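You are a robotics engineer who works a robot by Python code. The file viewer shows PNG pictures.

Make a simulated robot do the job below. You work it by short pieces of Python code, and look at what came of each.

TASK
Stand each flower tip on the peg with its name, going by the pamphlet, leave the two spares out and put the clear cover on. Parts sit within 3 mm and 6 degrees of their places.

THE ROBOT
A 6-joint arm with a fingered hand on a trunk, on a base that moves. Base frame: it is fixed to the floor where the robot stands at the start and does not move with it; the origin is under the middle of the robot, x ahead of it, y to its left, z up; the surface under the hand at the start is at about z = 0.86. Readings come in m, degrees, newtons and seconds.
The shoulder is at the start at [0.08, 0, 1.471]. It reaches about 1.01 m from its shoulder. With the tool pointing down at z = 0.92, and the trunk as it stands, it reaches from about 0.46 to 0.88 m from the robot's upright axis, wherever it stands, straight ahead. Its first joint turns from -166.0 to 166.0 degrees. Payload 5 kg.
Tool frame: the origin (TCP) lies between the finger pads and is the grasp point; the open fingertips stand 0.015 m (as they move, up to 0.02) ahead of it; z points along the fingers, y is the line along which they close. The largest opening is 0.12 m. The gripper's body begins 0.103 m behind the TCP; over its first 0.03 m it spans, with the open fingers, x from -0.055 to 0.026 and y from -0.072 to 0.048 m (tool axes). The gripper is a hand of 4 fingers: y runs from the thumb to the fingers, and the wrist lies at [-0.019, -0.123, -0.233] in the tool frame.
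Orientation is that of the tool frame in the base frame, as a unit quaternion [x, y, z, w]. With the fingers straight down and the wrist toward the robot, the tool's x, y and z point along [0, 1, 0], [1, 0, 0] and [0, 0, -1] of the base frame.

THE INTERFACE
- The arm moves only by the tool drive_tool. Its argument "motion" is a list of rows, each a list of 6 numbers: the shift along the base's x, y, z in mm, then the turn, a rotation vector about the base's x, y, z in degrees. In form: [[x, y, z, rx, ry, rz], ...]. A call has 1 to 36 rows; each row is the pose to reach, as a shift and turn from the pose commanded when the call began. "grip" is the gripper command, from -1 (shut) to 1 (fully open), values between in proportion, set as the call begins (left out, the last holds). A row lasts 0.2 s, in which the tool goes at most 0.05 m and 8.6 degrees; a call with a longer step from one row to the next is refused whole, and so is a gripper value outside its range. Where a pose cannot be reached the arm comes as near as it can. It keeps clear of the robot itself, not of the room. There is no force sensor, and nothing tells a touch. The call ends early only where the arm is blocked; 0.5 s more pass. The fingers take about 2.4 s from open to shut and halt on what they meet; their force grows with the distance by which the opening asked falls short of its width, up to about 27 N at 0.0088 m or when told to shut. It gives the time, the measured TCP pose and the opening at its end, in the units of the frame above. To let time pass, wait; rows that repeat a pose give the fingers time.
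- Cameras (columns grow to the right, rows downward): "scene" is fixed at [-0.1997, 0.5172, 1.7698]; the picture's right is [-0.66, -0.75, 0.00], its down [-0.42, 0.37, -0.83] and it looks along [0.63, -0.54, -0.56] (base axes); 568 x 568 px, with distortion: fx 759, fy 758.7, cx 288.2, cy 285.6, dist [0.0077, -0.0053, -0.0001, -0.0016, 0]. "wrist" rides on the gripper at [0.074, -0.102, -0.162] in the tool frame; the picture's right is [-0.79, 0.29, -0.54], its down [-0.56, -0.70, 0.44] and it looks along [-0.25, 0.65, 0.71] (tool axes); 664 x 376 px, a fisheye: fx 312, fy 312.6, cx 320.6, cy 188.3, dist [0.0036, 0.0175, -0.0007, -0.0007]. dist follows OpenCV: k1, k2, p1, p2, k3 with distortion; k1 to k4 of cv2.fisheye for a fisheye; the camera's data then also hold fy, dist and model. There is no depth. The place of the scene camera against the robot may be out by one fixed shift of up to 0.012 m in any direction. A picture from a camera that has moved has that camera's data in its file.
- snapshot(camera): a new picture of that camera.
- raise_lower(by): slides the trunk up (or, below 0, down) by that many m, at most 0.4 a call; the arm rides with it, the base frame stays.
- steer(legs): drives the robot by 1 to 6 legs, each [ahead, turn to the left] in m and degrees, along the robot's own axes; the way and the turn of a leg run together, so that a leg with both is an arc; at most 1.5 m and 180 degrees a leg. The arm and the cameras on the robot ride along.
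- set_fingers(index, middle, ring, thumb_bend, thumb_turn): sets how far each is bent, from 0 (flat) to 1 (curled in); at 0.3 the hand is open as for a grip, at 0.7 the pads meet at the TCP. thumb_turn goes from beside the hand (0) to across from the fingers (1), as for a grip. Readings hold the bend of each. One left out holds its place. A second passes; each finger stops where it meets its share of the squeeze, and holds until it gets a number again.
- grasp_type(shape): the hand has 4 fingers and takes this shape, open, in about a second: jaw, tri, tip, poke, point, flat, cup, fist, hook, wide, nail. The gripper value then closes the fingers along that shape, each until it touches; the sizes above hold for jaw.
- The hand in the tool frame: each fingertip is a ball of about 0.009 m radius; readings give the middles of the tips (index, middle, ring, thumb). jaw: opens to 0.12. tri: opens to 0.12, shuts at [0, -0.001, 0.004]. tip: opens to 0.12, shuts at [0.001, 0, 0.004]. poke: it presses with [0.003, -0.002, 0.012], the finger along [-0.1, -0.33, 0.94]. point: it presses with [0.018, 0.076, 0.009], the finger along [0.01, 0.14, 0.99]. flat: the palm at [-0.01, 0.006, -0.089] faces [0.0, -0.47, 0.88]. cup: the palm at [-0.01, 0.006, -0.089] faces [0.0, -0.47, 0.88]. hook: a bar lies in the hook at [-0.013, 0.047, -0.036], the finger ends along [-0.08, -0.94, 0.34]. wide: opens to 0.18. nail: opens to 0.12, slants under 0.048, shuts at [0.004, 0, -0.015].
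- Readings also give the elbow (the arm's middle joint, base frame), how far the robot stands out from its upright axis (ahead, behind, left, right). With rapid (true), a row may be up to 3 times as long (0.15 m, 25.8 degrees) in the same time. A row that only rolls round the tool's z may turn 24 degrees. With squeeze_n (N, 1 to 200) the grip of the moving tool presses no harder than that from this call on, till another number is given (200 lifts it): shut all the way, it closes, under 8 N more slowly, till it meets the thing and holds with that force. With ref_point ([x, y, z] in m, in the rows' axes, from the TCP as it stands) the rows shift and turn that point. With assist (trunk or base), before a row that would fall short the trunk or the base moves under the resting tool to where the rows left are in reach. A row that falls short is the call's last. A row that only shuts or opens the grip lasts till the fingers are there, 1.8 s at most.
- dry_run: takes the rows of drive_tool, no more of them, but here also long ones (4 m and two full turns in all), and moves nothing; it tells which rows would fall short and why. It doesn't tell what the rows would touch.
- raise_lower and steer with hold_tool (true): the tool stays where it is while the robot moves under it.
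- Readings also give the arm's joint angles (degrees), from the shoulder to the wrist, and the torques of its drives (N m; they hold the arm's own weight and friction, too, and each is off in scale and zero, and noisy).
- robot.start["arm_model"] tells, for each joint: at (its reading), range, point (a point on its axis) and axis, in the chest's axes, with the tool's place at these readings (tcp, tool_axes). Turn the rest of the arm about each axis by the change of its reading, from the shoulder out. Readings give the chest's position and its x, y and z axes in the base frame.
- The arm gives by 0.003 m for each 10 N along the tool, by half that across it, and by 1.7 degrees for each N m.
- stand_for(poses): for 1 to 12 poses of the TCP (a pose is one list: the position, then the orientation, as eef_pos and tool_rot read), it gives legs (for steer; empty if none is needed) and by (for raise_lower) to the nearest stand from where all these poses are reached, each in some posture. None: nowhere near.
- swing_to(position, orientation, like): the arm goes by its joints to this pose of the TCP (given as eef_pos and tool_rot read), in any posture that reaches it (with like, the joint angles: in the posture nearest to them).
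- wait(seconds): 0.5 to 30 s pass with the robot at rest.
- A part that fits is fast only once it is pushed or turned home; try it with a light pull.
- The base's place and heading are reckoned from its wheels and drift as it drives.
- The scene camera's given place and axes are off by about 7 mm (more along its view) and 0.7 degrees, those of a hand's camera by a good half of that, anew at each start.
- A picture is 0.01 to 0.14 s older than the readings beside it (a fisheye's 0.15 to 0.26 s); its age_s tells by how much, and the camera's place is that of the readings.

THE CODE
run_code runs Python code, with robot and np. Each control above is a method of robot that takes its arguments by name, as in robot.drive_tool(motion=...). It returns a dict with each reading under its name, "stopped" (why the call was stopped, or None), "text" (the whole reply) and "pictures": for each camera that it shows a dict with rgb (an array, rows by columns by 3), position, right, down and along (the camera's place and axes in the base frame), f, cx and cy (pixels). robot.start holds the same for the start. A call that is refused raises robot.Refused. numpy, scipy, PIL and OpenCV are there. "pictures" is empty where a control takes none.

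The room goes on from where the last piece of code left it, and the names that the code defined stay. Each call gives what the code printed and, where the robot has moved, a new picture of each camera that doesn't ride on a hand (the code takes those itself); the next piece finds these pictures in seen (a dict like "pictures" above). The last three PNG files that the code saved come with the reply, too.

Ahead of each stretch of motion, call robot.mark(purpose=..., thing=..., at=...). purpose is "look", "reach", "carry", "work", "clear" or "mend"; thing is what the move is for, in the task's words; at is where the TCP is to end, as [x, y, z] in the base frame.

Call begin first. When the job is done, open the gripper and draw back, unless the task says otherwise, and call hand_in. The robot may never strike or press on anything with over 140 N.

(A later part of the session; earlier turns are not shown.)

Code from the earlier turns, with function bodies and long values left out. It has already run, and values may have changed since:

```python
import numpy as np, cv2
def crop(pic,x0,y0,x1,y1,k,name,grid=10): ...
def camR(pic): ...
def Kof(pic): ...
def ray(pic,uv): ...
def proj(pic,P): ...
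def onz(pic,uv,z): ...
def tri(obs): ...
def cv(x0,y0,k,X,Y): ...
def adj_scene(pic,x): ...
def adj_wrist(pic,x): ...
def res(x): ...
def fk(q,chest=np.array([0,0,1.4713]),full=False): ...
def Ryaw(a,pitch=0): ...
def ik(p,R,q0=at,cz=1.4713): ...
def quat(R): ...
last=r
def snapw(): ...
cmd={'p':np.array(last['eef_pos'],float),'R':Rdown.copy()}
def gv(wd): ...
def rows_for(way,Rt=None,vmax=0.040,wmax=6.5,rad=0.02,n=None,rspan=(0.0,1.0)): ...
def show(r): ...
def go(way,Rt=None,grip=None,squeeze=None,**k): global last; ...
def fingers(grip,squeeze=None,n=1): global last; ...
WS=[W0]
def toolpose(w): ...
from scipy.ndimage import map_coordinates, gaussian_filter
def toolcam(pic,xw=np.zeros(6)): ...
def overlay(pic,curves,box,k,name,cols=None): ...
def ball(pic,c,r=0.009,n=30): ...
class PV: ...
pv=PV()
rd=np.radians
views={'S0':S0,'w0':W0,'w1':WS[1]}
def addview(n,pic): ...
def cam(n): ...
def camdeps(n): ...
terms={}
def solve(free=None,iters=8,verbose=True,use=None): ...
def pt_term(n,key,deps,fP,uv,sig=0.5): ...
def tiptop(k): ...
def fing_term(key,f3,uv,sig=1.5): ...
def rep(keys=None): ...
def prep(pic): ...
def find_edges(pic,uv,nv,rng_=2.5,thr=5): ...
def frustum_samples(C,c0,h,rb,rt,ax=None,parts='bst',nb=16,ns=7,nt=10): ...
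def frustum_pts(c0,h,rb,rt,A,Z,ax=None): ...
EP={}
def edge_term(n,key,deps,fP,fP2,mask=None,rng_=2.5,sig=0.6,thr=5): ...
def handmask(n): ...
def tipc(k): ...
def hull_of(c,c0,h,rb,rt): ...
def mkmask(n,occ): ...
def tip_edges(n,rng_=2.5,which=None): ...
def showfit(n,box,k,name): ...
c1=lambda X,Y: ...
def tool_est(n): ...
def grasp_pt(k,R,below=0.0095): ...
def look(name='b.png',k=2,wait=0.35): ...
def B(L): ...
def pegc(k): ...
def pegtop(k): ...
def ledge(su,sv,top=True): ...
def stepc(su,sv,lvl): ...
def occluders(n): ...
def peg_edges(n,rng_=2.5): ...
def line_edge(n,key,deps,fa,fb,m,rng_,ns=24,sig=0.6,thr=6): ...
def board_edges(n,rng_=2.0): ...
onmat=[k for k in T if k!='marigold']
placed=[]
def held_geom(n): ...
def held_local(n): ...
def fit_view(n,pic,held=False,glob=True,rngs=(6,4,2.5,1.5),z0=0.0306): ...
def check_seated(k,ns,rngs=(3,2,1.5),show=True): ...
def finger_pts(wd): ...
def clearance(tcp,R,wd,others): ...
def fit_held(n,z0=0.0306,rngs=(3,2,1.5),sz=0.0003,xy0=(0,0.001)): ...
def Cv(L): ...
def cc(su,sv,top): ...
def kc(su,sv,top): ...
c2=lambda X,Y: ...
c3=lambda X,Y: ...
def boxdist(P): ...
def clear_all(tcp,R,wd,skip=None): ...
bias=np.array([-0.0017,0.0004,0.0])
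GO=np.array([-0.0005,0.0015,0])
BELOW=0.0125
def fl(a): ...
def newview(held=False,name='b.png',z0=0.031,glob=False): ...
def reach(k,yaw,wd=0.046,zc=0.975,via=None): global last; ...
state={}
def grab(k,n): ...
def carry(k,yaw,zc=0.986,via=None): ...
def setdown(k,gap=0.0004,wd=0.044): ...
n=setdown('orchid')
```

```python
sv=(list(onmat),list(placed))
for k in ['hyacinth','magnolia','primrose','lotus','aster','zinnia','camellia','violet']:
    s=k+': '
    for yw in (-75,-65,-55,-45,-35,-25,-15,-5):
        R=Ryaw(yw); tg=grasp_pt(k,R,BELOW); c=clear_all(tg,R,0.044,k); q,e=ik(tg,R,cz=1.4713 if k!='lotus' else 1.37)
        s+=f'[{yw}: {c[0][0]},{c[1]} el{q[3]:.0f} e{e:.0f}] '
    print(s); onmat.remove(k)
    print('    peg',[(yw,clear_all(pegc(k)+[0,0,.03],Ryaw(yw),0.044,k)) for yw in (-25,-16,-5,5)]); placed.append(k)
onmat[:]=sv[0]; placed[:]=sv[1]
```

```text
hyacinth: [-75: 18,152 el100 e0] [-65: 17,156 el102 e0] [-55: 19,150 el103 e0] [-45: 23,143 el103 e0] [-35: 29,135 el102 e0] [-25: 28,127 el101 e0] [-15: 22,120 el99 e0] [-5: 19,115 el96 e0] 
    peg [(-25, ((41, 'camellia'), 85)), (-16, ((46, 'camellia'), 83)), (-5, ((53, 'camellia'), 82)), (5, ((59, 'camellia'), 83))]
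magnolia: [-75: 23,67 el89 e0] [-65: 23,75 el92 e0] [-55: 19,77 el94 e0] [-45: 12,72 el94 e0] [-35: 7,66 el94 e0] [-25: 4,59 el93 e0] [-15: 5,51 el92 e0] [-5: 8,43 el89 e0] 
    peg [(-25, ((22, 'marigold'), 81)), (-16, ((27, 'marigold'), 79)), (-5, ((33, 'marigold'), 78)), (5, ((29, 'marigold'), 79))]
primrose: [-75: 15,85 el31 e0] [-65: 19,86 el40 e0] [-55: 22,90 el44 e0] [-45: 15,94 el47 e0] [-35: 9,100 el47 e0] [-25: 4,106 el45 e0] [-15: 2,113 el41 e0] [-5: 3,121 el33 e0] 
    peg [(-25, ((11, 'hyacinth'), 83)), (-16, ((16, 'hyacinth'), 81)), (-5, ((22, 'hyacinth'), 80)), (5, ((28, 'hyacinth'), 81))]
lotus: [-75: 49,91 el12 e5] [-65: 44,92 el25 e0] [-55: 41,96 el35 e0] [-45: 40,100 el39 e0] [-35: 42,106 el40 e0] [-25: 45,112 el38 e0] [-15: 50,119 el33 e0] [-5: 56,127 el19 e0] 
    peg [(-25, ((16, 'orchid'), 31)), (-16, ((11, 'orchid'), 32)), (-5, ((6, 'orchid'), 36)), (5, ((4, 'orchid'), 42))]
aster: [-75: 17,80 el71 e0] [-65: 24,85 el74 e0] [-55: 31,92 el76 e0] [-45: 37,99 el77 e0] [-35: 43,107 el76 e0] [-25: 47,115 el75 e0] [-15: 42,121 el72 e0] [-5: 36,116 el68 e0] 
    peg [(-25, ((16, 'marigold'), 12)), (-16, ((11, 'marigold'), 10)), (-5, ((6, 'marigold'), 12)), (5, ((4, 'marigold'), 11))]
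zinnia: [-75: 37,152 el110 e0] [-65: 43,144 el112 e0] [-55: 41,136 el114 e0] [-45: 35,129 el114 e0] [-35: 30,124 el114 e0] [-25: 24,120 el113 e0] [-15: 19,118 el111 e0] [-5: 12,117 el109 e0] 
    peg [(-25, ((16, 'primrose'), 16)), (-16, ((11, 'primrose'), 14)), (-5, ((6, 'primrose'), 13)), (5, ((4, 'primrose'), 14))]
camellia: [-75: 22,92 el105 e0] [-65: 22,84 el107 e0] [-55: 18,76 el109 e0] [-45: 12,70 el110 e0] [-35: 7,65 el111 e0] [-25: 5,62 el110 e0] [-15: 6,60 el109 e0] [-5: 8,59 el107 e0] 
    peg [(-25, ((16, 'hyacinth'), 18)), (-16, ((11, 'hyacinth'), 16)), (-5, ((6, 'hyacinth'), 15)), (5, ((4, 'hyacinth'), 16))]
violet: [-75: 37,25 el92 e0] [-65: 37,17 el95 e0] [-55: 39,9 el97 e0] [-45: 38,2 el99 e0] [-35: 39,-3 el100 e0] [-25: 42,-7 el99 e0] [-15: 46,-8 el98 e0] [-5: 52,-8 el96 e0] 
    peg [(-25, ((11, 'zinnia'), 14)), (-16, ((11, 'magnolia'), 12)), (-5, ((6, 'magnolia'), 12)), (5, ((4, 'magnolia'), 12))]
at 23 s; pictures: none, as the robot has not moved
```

```python
def centred(k,n,tol=0.003):
    pe,Re=tool_est(n); off=Re.T@(tiptop(k)-pe)-GO
    return np.hypot(off[0],off[1])<tol and abs(off[2]+BELOW)<0.003 and not last['stopped']
def fetch(k,yp,yq,**kw):
    n=reach(k,yp,wd=0.045,**kw); crop(views[n],130,60,420,340,4,'c.png',grid=0)
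    if not centred(k,n): print('NOT CENTRED'); return
    if not grab(k,n): print('GRIP ODD'); return
    n=carry(k,yq); showfit(n,(200,150,400,340),6,'a.png')
fetch('hyacinth',-25,0)
```

```text
clearance ((28, 'magnolia'), 126)
t 27.5 pos [0.4911, -0.3343, 0.9006] err mm [-0.9  1.6 -0.9] rot err [0.13 0.22 0.09] w 0.0449 stopped None 
  tips [[0.0113, 0.0308, 0.0044], [-0.0118, 0.0308, 0.0038], [-0.033, -0.0081, -0.0657], [-0.001, -0.0325, 0.0026]] q [45.9, 6.3, 0.0, 100.7, 13.0, -72.4, -21.1] chest [-0.0008, -0.0012, 1.4707]
wrist picture 12
w12 edges 433 median px 0.17 tcp-cmd mm [-1.1  1.  -0.8]
tip top in tool mm [ -1.4   1.2 -13.3]
t 29.0 pos [0.4901, -0.3356, 0.9002] err mm [-1.9  0.3 -1.3] rot err [-0.03  0.25  0.09] w 0.0235 stopped None 
  tips [[0.0109, 0.0167, 0.0047], [-0.0118, 0.0202, 0.0045], [-0.0327, -0.0077, -0.0678], [0.0002, -0.024, 0.0033]] q [45.9, 6.2, 0.0, 100.8, 13.0, -72.4, -21.1] chest [-0.0009, -0.0012, 1.4707]
wrist picture 13
held: xy [-1.5  0.9] foot z 30.4 tilt [ 1.1 -3.2] foot [-2.9  0.5 30.3] res 0.32 37
clearance at peg ((59, 'camellia'), 84)
t 31.6 pos [0.4814, -0.1267, 0.9591] err mm [-1.1 -0.4 -1.5] rot err [ 0.    0.16 -0.32] w 0.0215 stopped None 
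  tips [[0.0108, 0.0162, 0.0049], [-0.0117, 0.0185, 0.0042], [-0.0326, -0.0049, -0.078], [0.0002, -0.024, 0.0033]] q [27.4, -5.7, 0.0, 124.5, 16.0, -85.4, -23.5] chest [-0.0004, -0.0014, 1.4707]
wrist picture 14
held: xy [-1.4  2. ] foot z 30.4 tilt [-1.2 -2.8] foot [-2.6  2.6 30.3] res 0.61 29
w14 edges 319 median px 0.11 tcp-cmd mm [-1.   0.1  1.3]
foot to peg mm [ -2.7   0.  -35.3]
at 32 s; pictures: scene, c.png, b.png, a.png
```

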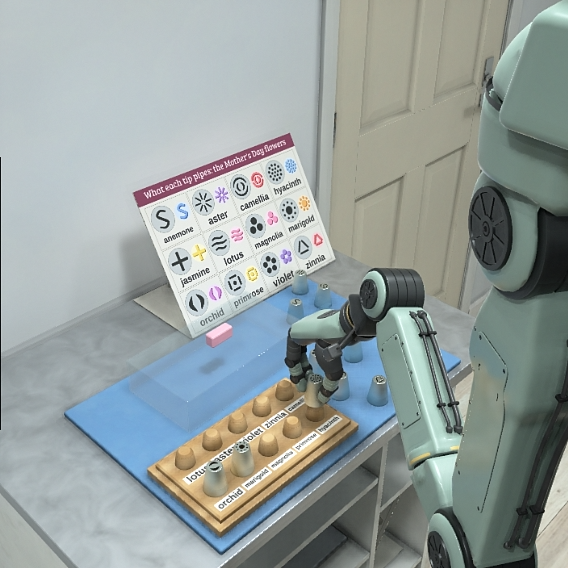

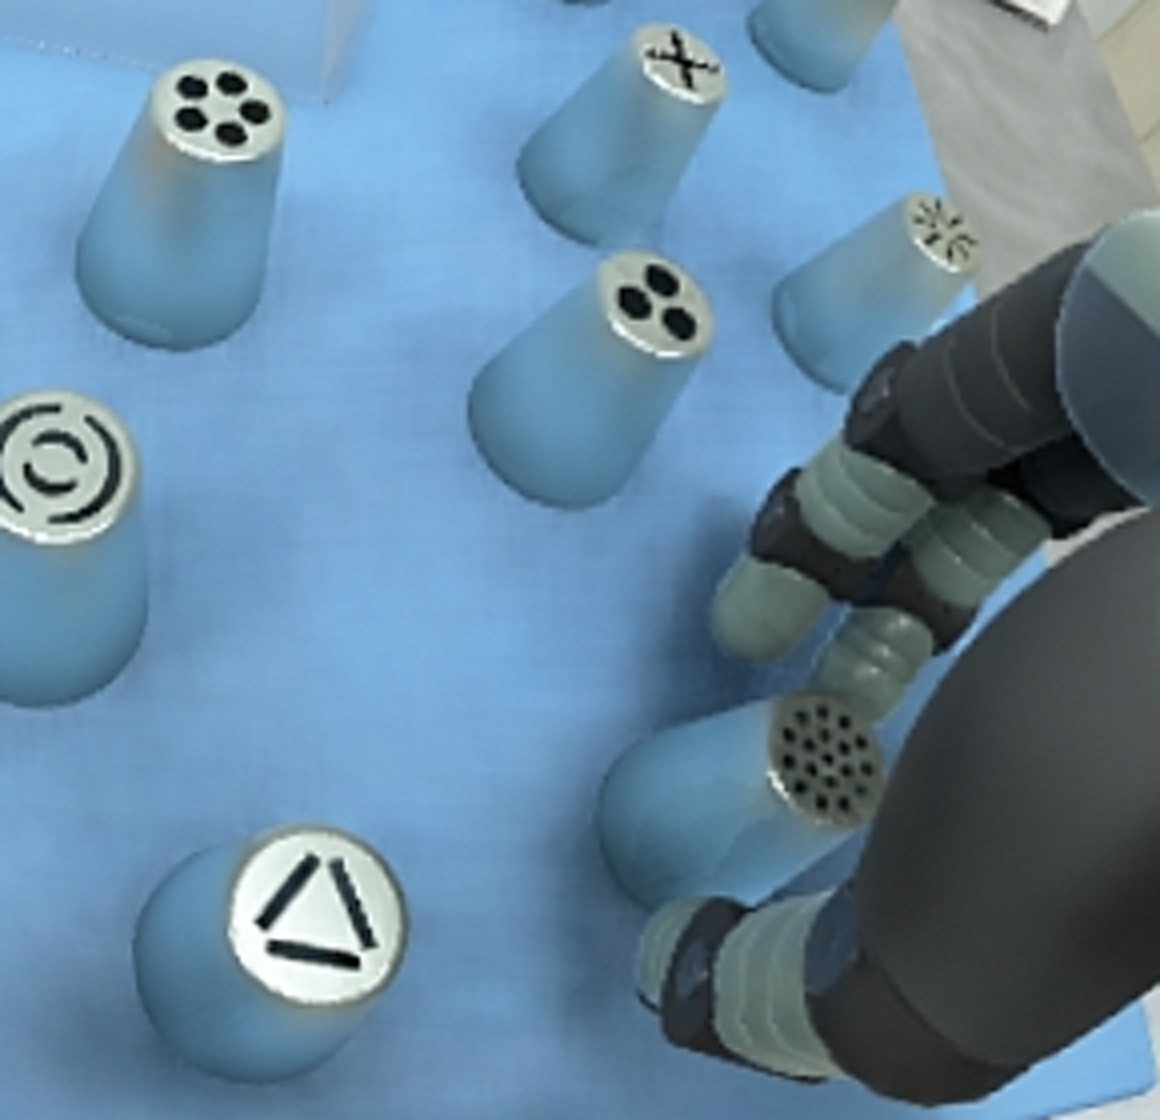

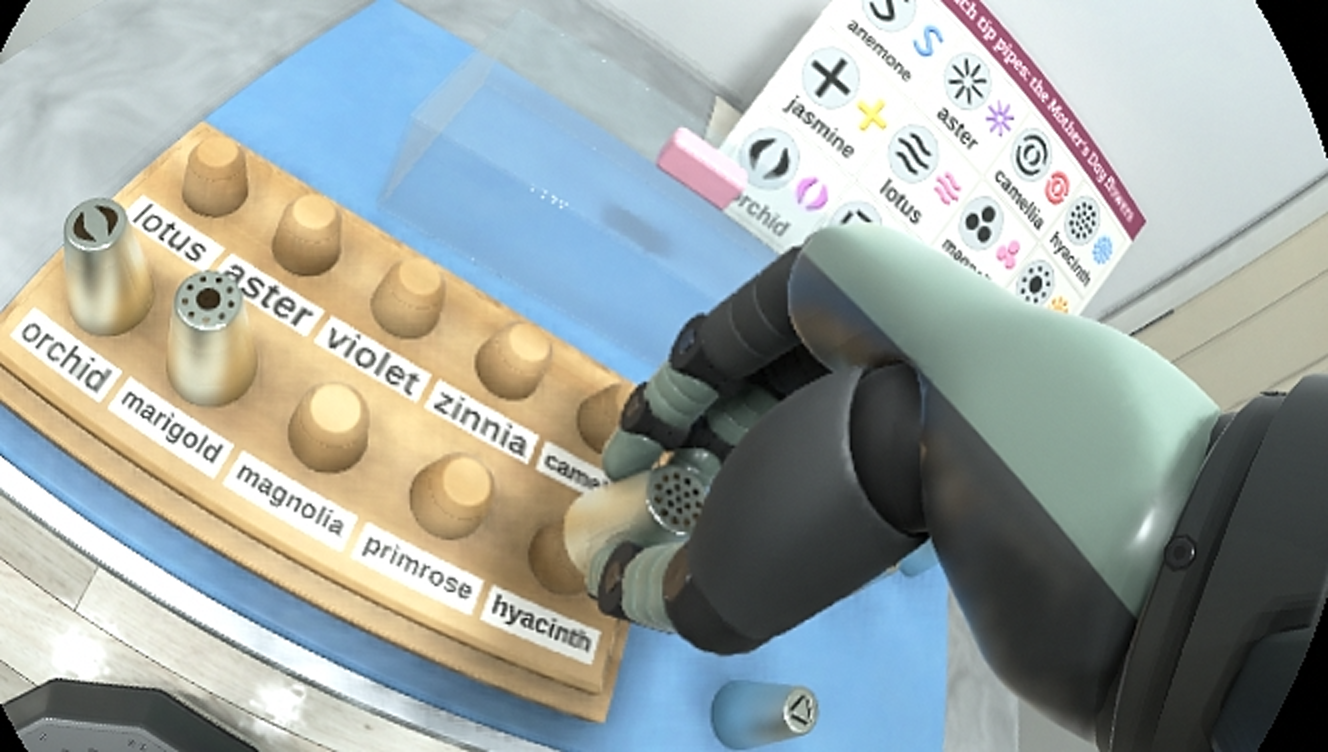

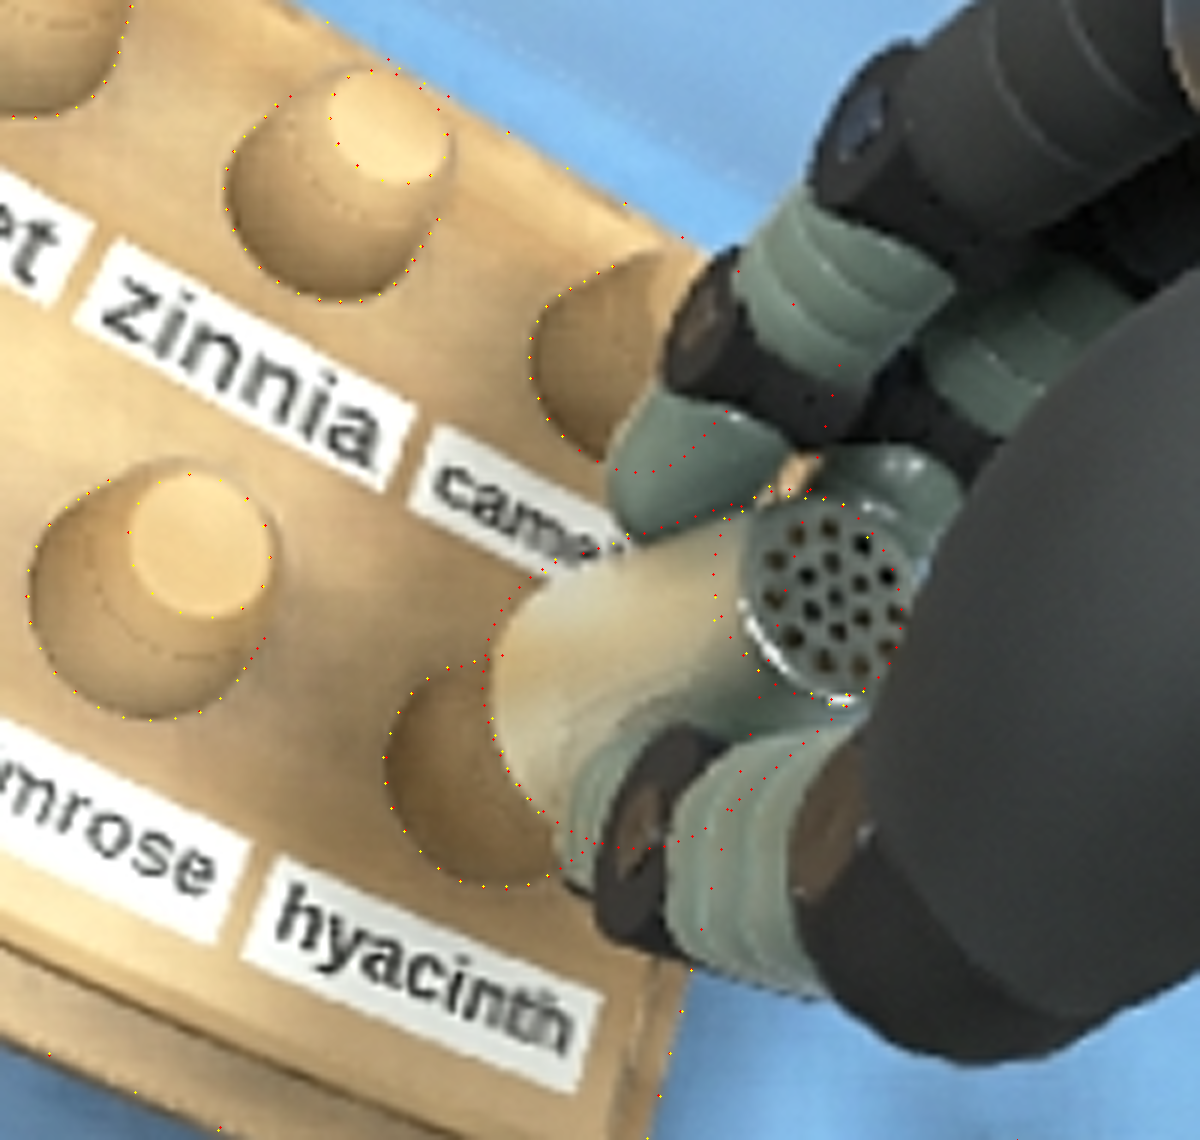

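```python
def fit_held(n,z0=0.0306,rngs=(1.5,1.2),sz=0.0003):
    pic=views[n]; tcc=toolcam(pic,pv['mount'].copy()); im=prep(pic)
    pv.add('h_'+n,[0,0,z0,0,0],1); pv.sg[pv.ix['h_'+n]]=[.003,.003,sz,rd(2),rd(2)]
    ft=np.array(pic['fingertips']); th=proj(tcc,ft[3])
    P=lambda A,Z:frustum_pts(held_local(n)[0],*pv['tipdim'],A,Z,ax=held_local(n)[1])
    def samp():
        f0,Rh=held_local(n); A,Z,dA,dZ=frustum_samples(tcc['position'],f0,*pv['tipdim'],ax=Rh,parts='bst',nb=30,ns=12,nt=20)
        uv=proj(tcc,P(A,Z)); t=proj(tcc,P(A+dA*.01,Z+dZ*.01))-uv; t/=np.linalg.norm(t,axis=1)[:,None]; nv=np.c_[-t[:,1],t[:,0]]
        vis=(np.linalg.norm(uv-th,axis=1)>18)&~((uv[:,1]>266)&(uv[:,0]>296))&(uv[:,0]<346)
        return A,Z,uv,nv,vis
    best=(-1,)
    for xx in np.arange(-.007,.0051,.0005):
        for yy in np.arange(-.004,.0061,.0005):
            pv.set('h_'+n,[xx,yy,z0,0,0]); A,Z,uv,nv,vis=samp(); a=uv[vis]+0.8*nv[vis]; b=uv[vis]-0.8*nv[vis]
            g=np.linalg.norm(np.stack([map_coordinates(im[...,c],[a[:,1],a[:,0]],order=1)-map_coordinates(im[...,c],[b[:,1],b[:,0]],order=1) for c in range(3)]),axis=0)
            sc=np.sqrt(g).mean()
            if sc>best[0]: best=(sc,xx,yy)
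    pv.set('h_'+n,[best[1],best[2],z0,0,0],mu=True)
    for rr in rngs:
        A,Z,uv,nv,vis=samp(); e,ok=find_edges(pic,uv,nv,rr,4); ok&=vis
        terms[('e','held',n)]=(['h_'+n],lambda A=A[ok],Z=Z[ok],e=e[ok],nv=nv[ok]:((proj(tcc,P(A,Z))-e)*nv).sum(1)/0.6)
        solve(free=['h_'+n],iters=5)
    rs=terms.pop(('e','held',n))[1]()*0.6
    v=pv['h_'+n]; print('held: xy',np.round(v[:2]*1000,1),'foot z',round(v[2]*1000,1),'tilt',np.round(np.degrees(v[3:]),1),'foot',np.round(held_local(n)[0]*1000,1),'res',round(float(np.median(np.abs(rs))),2),len(rs))
    EP[(n,'held')]=(e[ok],lambda:proj(tcc,P(A,Z)))
    pv.mu[pv.ix['h_'+n]]=pv['h_'+n]
fit_held('w13',state['z0']); fit_held('w14',state['z0'])
solve(iters=3); rep(['mount','zmat','bpose','bstep','v_w14'])
state['d']=pegc('hyacinth')-held_geom('w14')[0]; print(state['d']*1000)
check_seated('marigold',['w14','w7']); check_seated('orchid',['w14','w11'])
showfit('w14',(200,150,400,340),6,'a.png'); showfit('w14',(0,40,250,300),5,'b.png')
```

```text
held: xy [-2.3  0.7] foot z 30.3 tilt [ 0.6 -0.6] foot [-2.6  0.4 30.3] res 0.12 36
held: xy [-3.1  1.8] foot z 30.3 tilt [ 1.  -2.2] foot [-4.   1.4 30.3] res 0.16 34
mount [ 1.06 -2.57 -3.93 -0.04 -0.59 -0.2 ] +- [0.58 0.59 1.9  0.06 0.06 0.06]
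zmat [0.8707] +- [1.6]
bpose [ 0.497  -0.018   0.0865] +- [1.3 0.8 1.3]
bstep [0.0741 0.1416 0.0224 0.0259 0.003 ] +- [0.1 0.2 0.2 0.2 5. ]
v_w14 [-1.52 -1.46  2.97 -0.07 -0.05  0.03] +- [0.38 0.37 0.35 0.06 0.07 0.05]
[ -2.5314   2.1944 -34.3686]
marigold seated offset mm [-0.1  1.   0.6] +- [0.1 0.1 0.3]
orchid seated offset mm [-0.4  0.5  1.2] +- [0.1 0.1 0.2]
at 32 s; pictures: a.png, b.png
```

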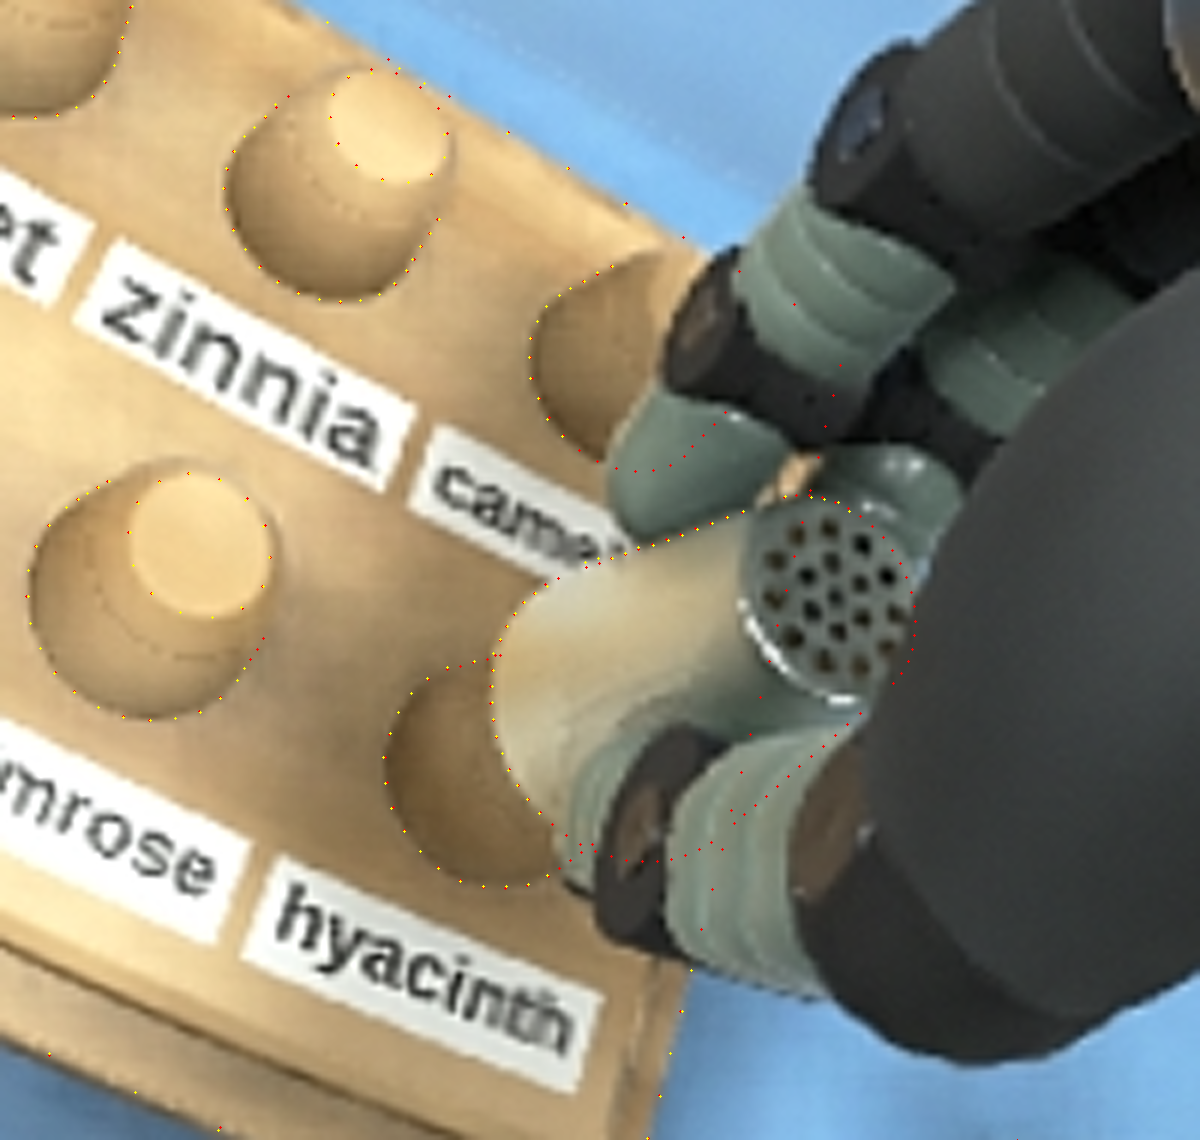

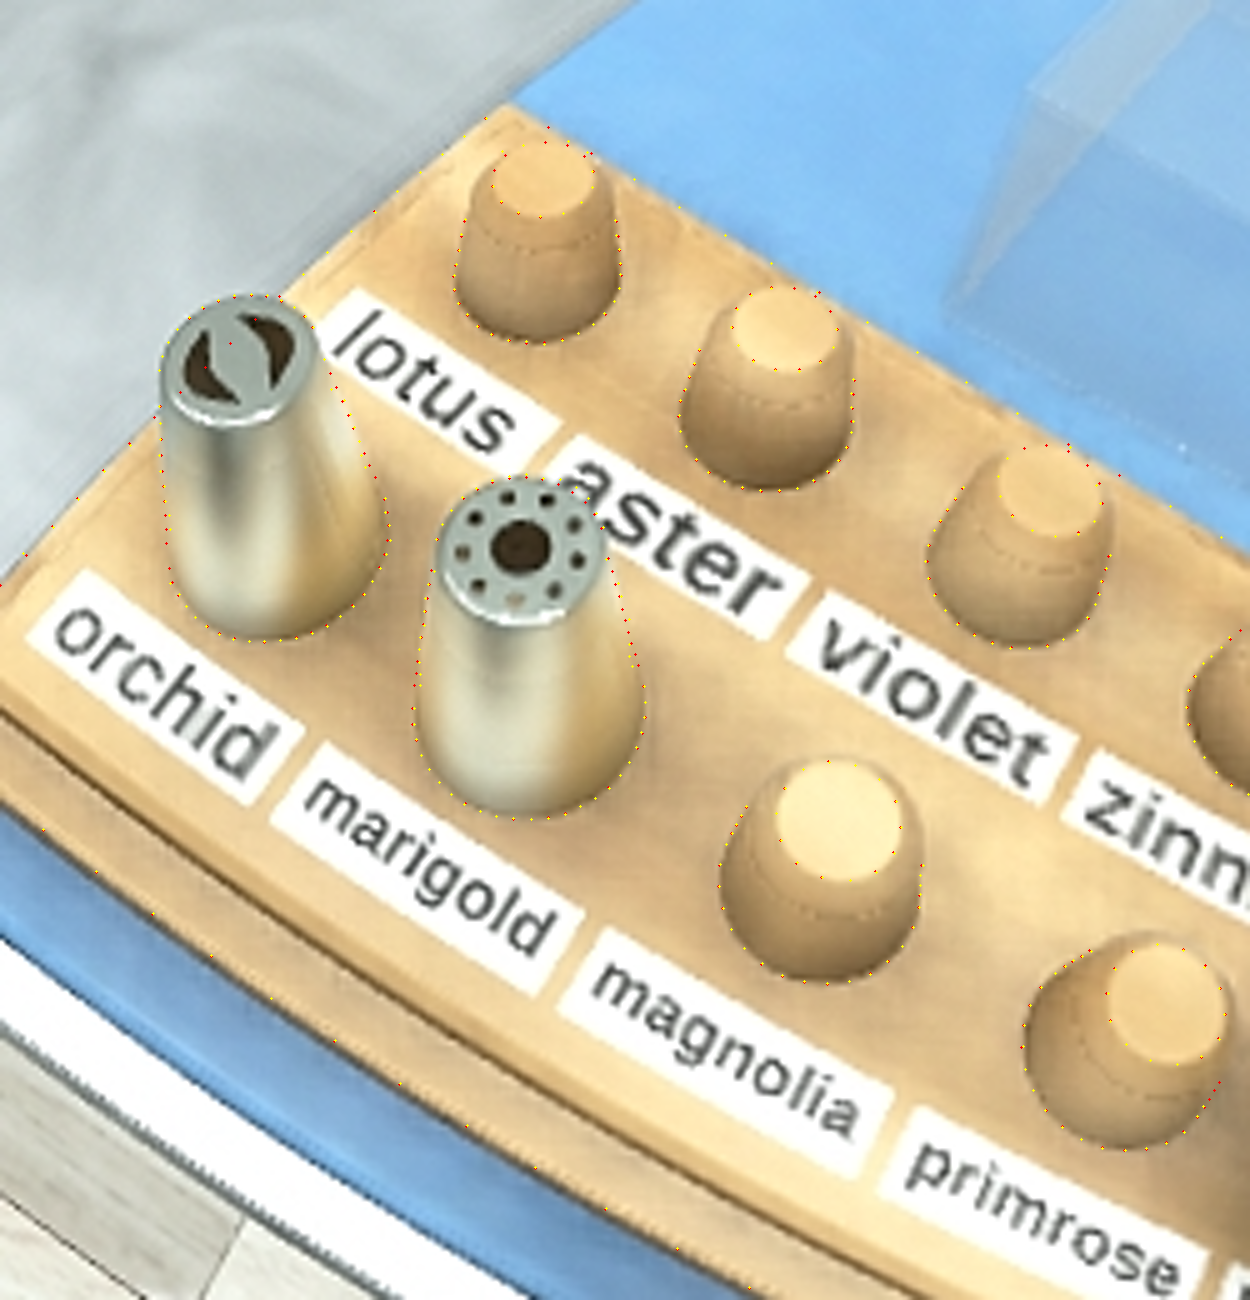

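```python
state['z0']=float(tool_est('w12')[0][2]-pv['zmat'][0]); fit_held('w14',state['z0'])
state['d']=pegc('hyacinth')-held_geom('w14')[0]; print(state['d']*1000)
n=setdown('hyacinth',gap=0.0008)
```

```text
held: xy [-2.6  0.8] foot z 29.4 tilt [ 1.1 -2. ] foot [-3.5  0.4 29.4] res 0.13 36
[ -1.5317   1.596  -35.2508]
t 33.1 pos [0.4796, -0.1238, 0.9264] err mm [-1.4  0.9  0.3] rot err [0.16 0.   0.16] w 0.0204 stopped None 
  tips [[0.0122, 0.0157, 0.0051], [-0.0116, 0.0206, 0.0049], [-0.0326, -0.0049, -0.078], [-0.0008, -0.0224, 0.0031]] q [27.3, -7.7, 0.0, 120.7, 16.5, -79.7, -25.6] chest [-0.0007, -0.0016, 1.4707]
t 34.6 pos [0.4787, -0.1226, 0.9246] err mm [-2.3  2.1 -1.5] rot err [0.16 0.   0.16] w 0.043 stopped None 
  tips [[0.0119, 0.0312, 0.0045], [-0.0112, 0.0311, 0.0048], [-0.0325, -0.0072, -0.066], [0.0002, -0.0328, 0.0045]] q [27.3, -7.8, 0.0, 120.6, 16.5, -79.6, -25.6] chest [-0.0008, -0.0013, 1.4707]
wrist picture 15
w15 edges 288 median px 0.12 tcp-cmd mm [-1.1  1.6 -2.5]
hyacinth seated offset mm [ 0.2 -0.2  1.4] +- [1.5 0.8 2.8]
at 35 s; pictures: scene, b.png, a.png
```

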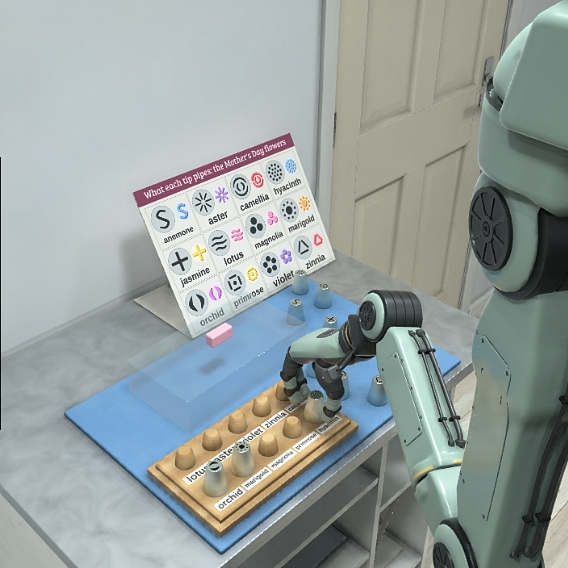

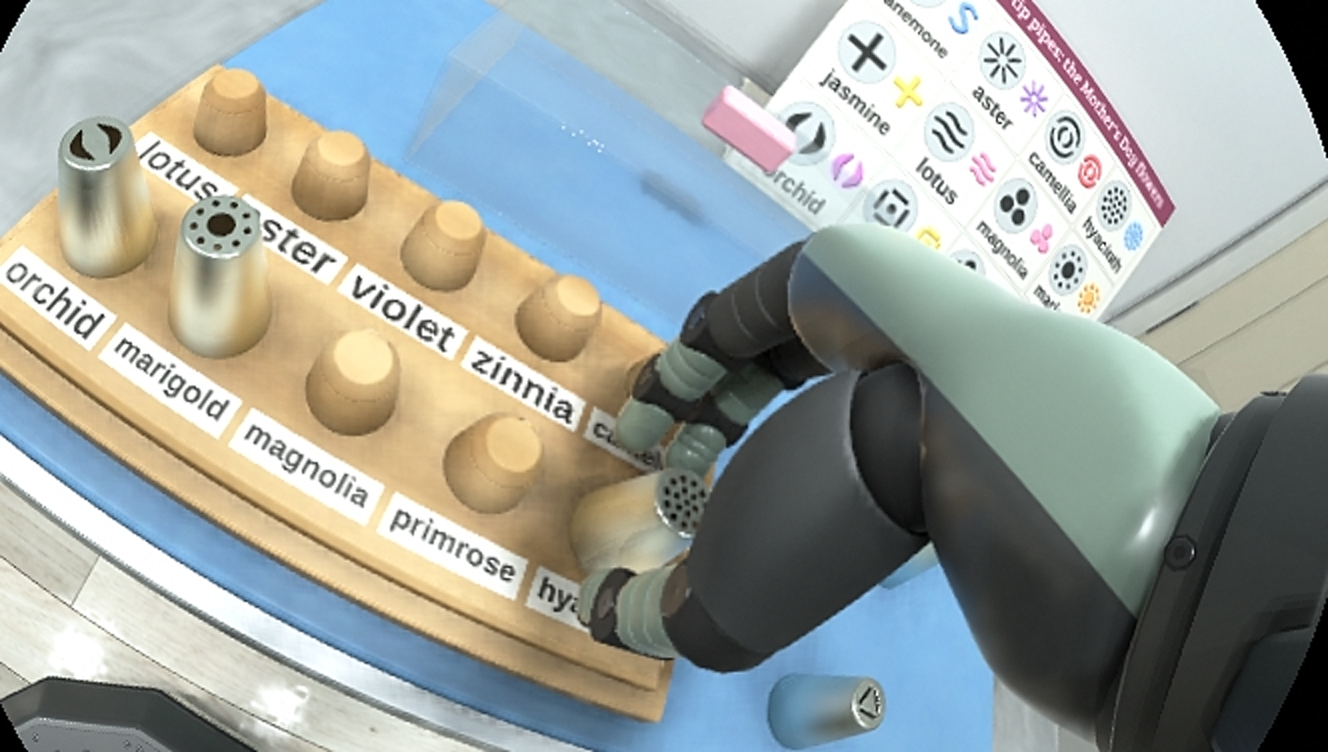

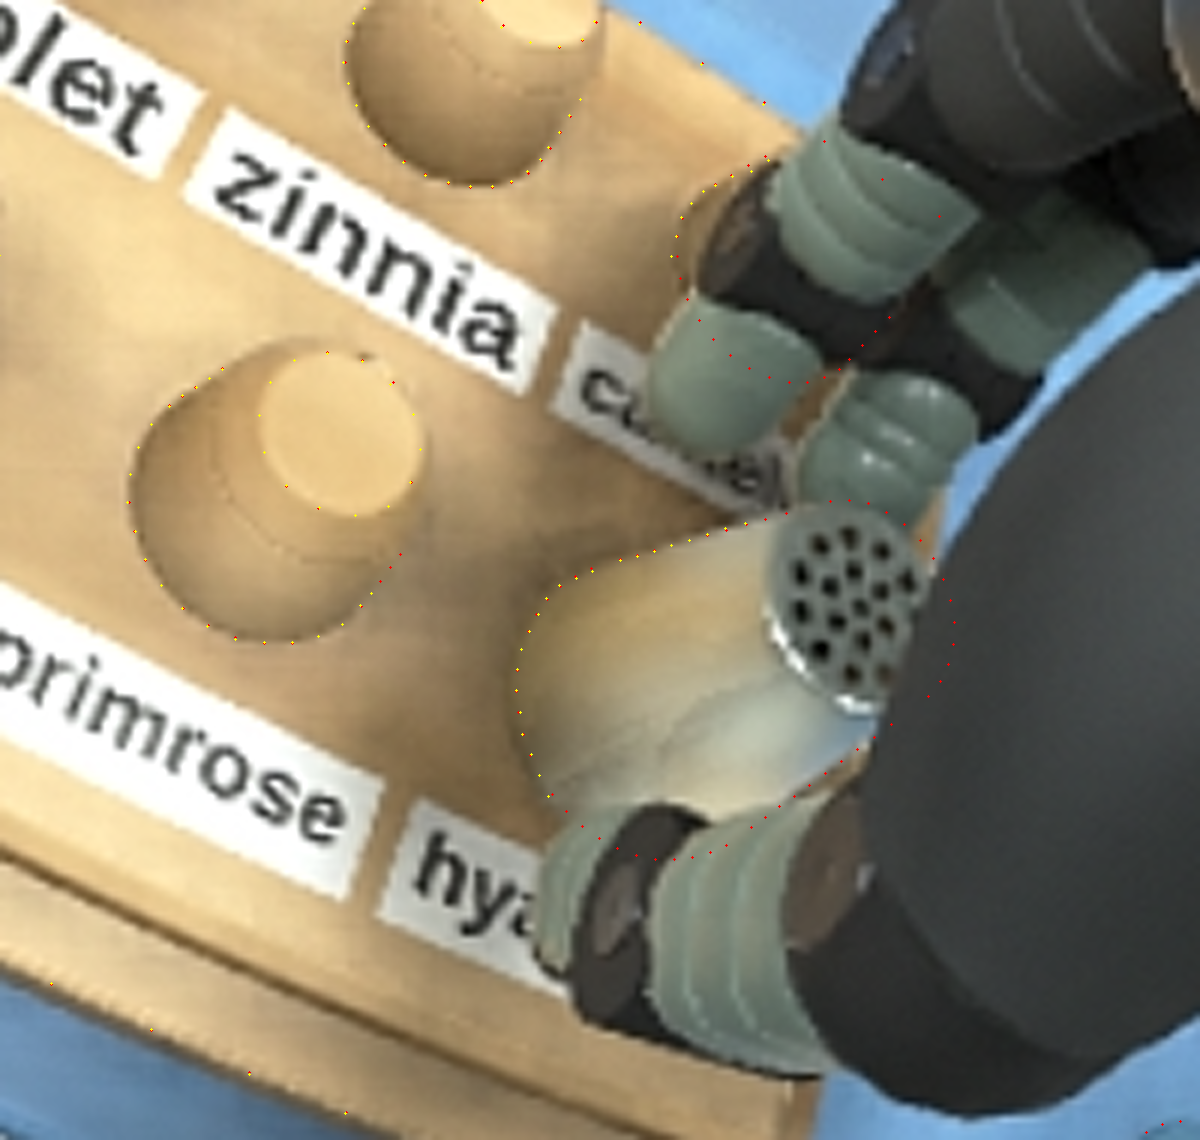

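```python
GO=np.array([0.0001,0.0008,0]); bias=np.array([-0.0014,0.0008,-0.001])
fetch('magnolia',-50,-3)
```

```text
clearance ((15, 'jasmine'), 75)
t 39.1 pos [0.5704, -0.3065, 0.903] err mm [-0.9  1.5  0.2] rot err [-0.11 -0.04  0.13] w 0.0439 stopped None 
  tips [[0.0118, 0.0322, 0.0045], [-0.0112, 0.0311, 0.0048], [-0.0325, -0.0072, -0.066], [0.0002, -0.0328, 0.0045]] q [29.6, 11.3, 0.0, 94.5, -12.8, -71.0, 20.7] chest [-0.0008, -0.0013, 1.4707]
wrist picture 16
w16 edges 210 median px 0.21 tcp-cmd mm [ 0.1  0.2 -0.7]
tip top in tool mm [ -0.6  -0.6 -12.2]
t 40.8 pos [0.5704, -0.3065, 0.9033] err mm [-0.9  1.5  0.5] rot err [-0.11 -0.04  0.13] w 0.0189 stopped None 
  tips [[0.0104, 0.0162, 0.0057], [-0.0108, 0.018, 0.005], [-0.0325, -0.0074, -0.0717], [0.0001, -0.0229, 0.004]] q [29.6, 11.3, 0.0, 94.5, -12.8, -71.0, 20.7] chest [-0.0008, -0.0013, 1.4707]
wrist picture 17
held: xy [-1.1  0.7] foot z 31.4 tilt [2. 1.] foot [-0.6 -0.2 31.4] res 0.16 39
clearance at peg ((32, 'marigold'), 80)
t 44.9 pos [0.4699, -0.0211, 0.9626] err mm [-2.8 -0.6 -0.4] rot err [ 0.24 -0.09 -0.08] w 0.0194 stopped None 
  tips [[0.0116, 0.0173, 0.0042], [-0.0108, 0.018, 0.005], [-0.0333, -0.0058, -0.0776], [-0.0006, -0.0234, 0.0028]] q [7.2, -11.9, 0.0, 131.1, 2.6, -82.3, -3.4] chest [-0.0008, -0.0011, 1.4707]
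wrist picture 18
held: xy [-0.5 -0.2] foot z 31.4 tilt [-0.2 -0.1] foot [-0.5 -0.1 31.4] res 0.12 38
w18 edges 173 median px 0.11 tcp-cmd mm [-1.2 -0.  -0.6]
foot to peg mm [ -0.3   0.7 -34.3]
at 45 s; pictures: scene, c.png, b.png, a.png
```

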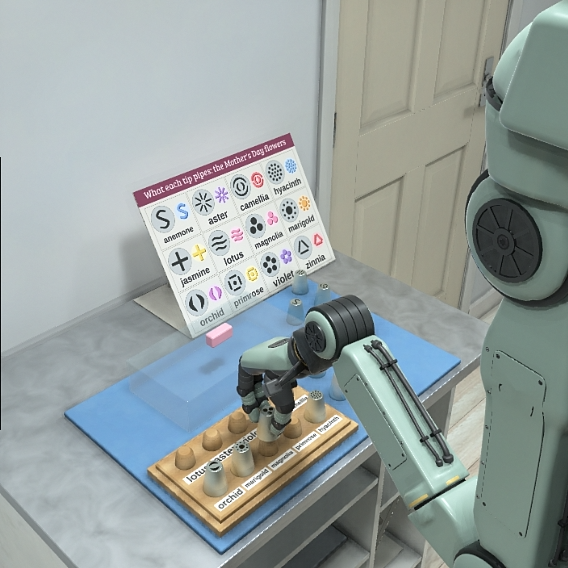

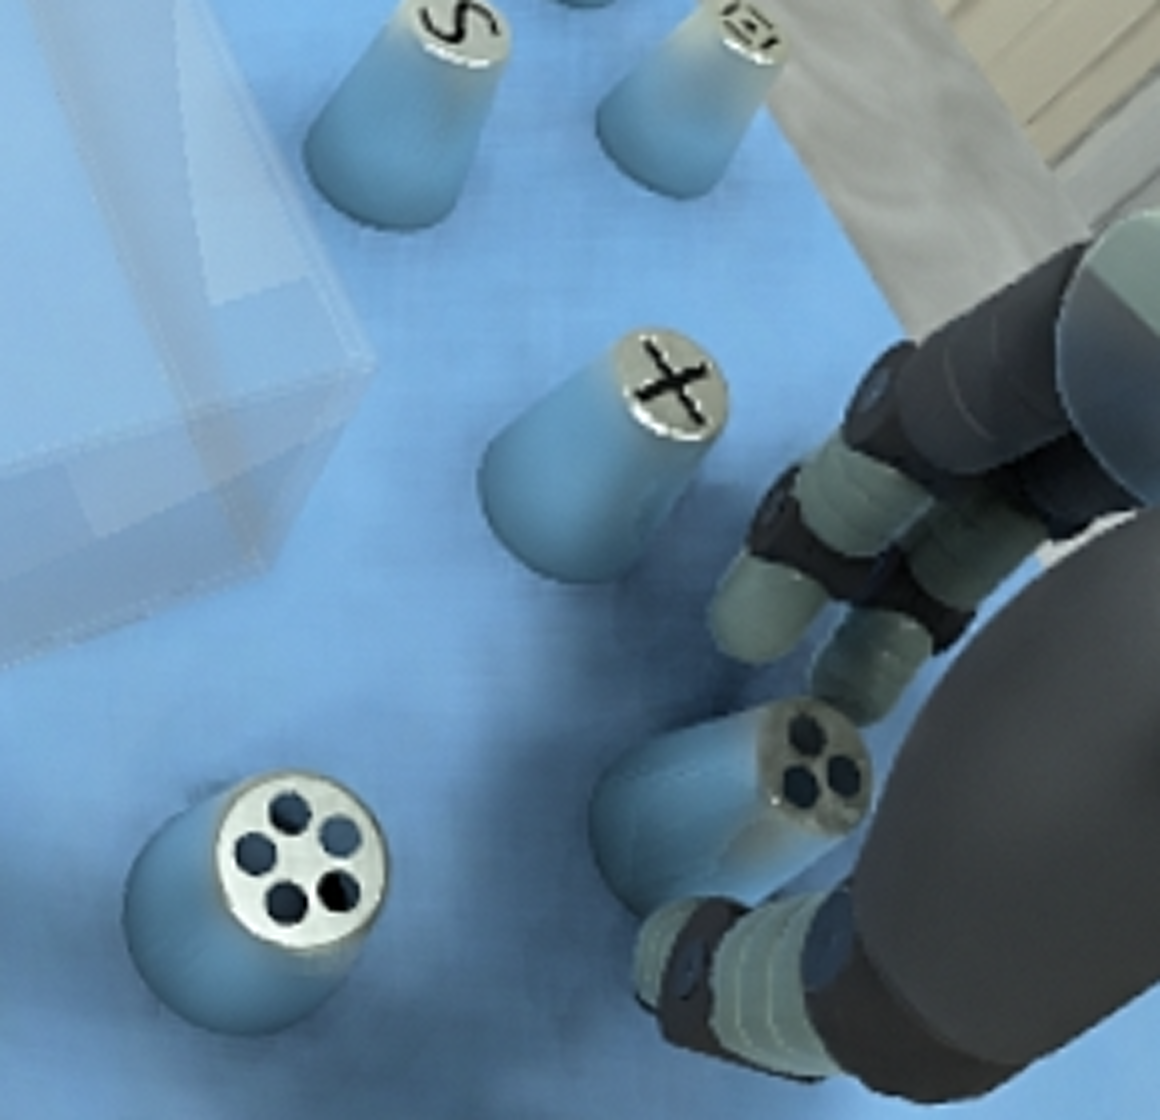

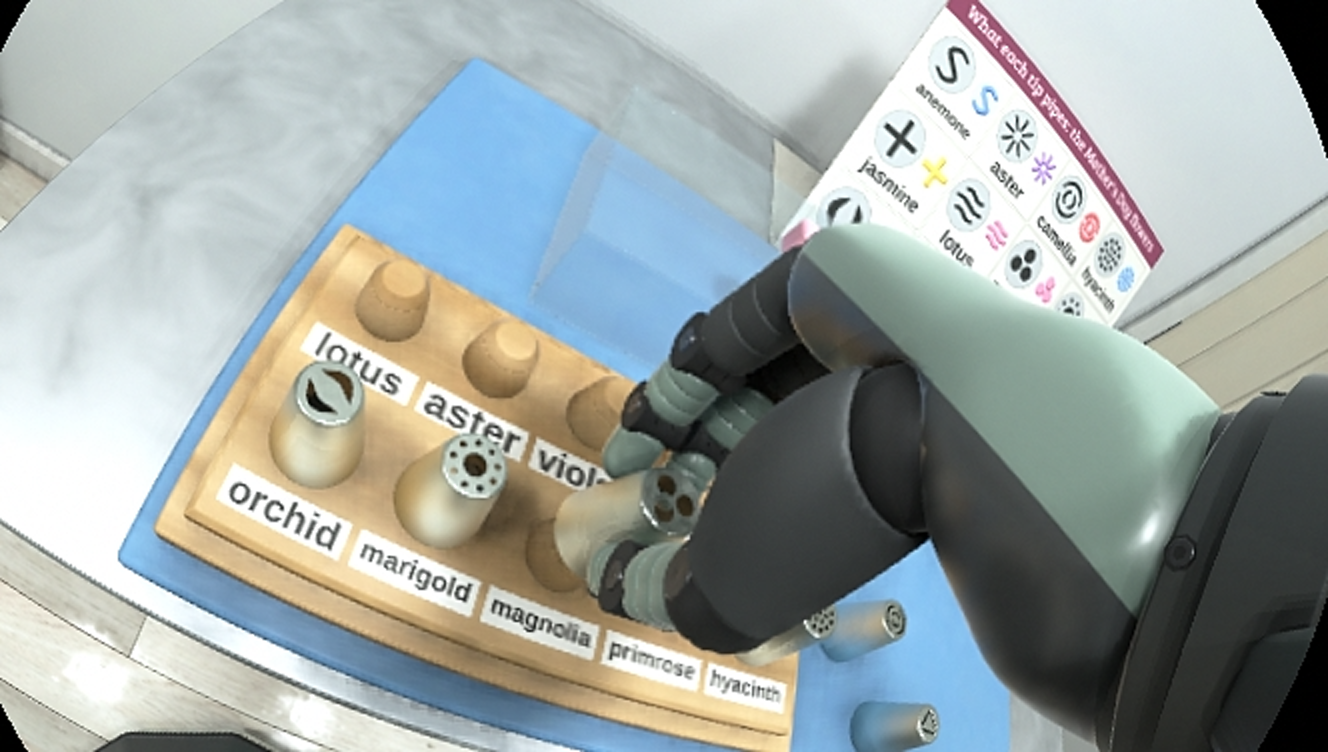

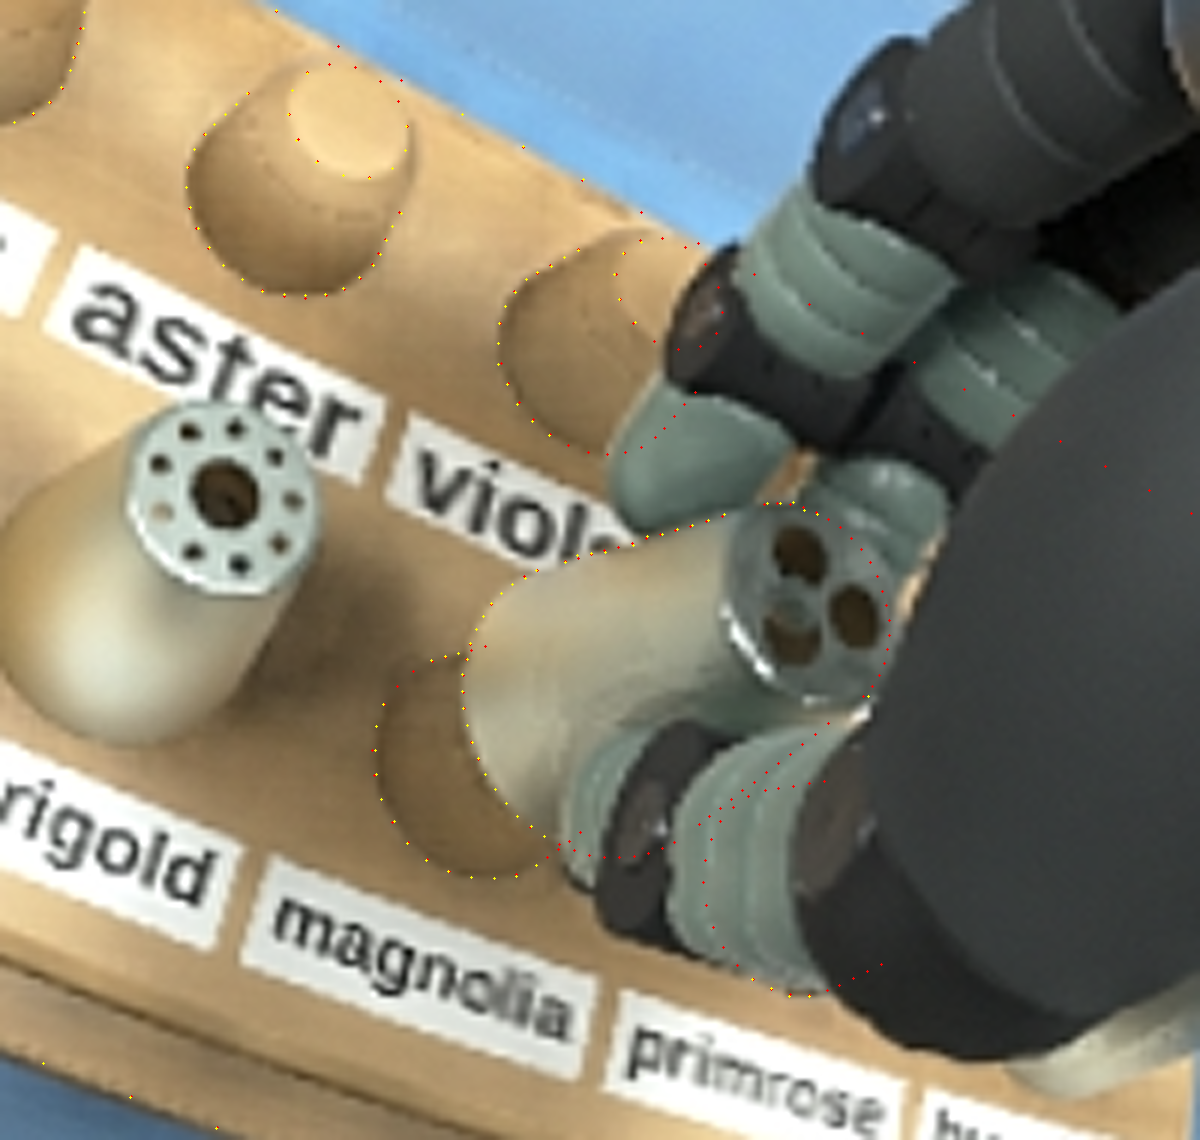

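```python
n=setdown('magnolia',gap=0.0012)
```

```text
t 46.6 pos [0.4707, -0.0182, 0.9295] err mm [-1.7  1.6 -0.3] rot err [ 0.16 -0.   -0.08] w 0.0198 stopped None 
  tips [[0.0116, 0.0173, 0.0042], [-0.0108, 0.018, 0.005], [-0.0333, -0.0058, -0.0776], [-0.0006, -0.0234, 0.0028]] q [6.8, -13.8, 0.0, 126.7, 2.4, -75.9, -3.4] chest [-0.0006, -0.0013, 1.4707]
t 48.1 pos [0.4699, -0.017, 0.9293] err mm [-2.5  2.8 -0.5] rot err [ 0.24 -0.09 -0.08] w 0.0445 stopped None 
  tips [[0.0119, 0.0309, 0.0041], [-0.0107, 0.031, 0.005], [-0.0324, -0.0085, -0.0658], [0.0003, -0.0336, 0.0035]] q [6.8, -13.9, 0.0, 126.7, 2.4, -76.0, -3.3] chest [-0.0008, -0.0012, 1.4707]
wrist picture 19
w19 edges 148 median px 0.09 tcp-cmd mm [-1.9  1.3 -1.7]
magnolia seated offset mm [ 0.3 -0.7  1. ] +- [1.3 0.8 2.7]
at 48 s; pictures: scene, b.png, a.png
```

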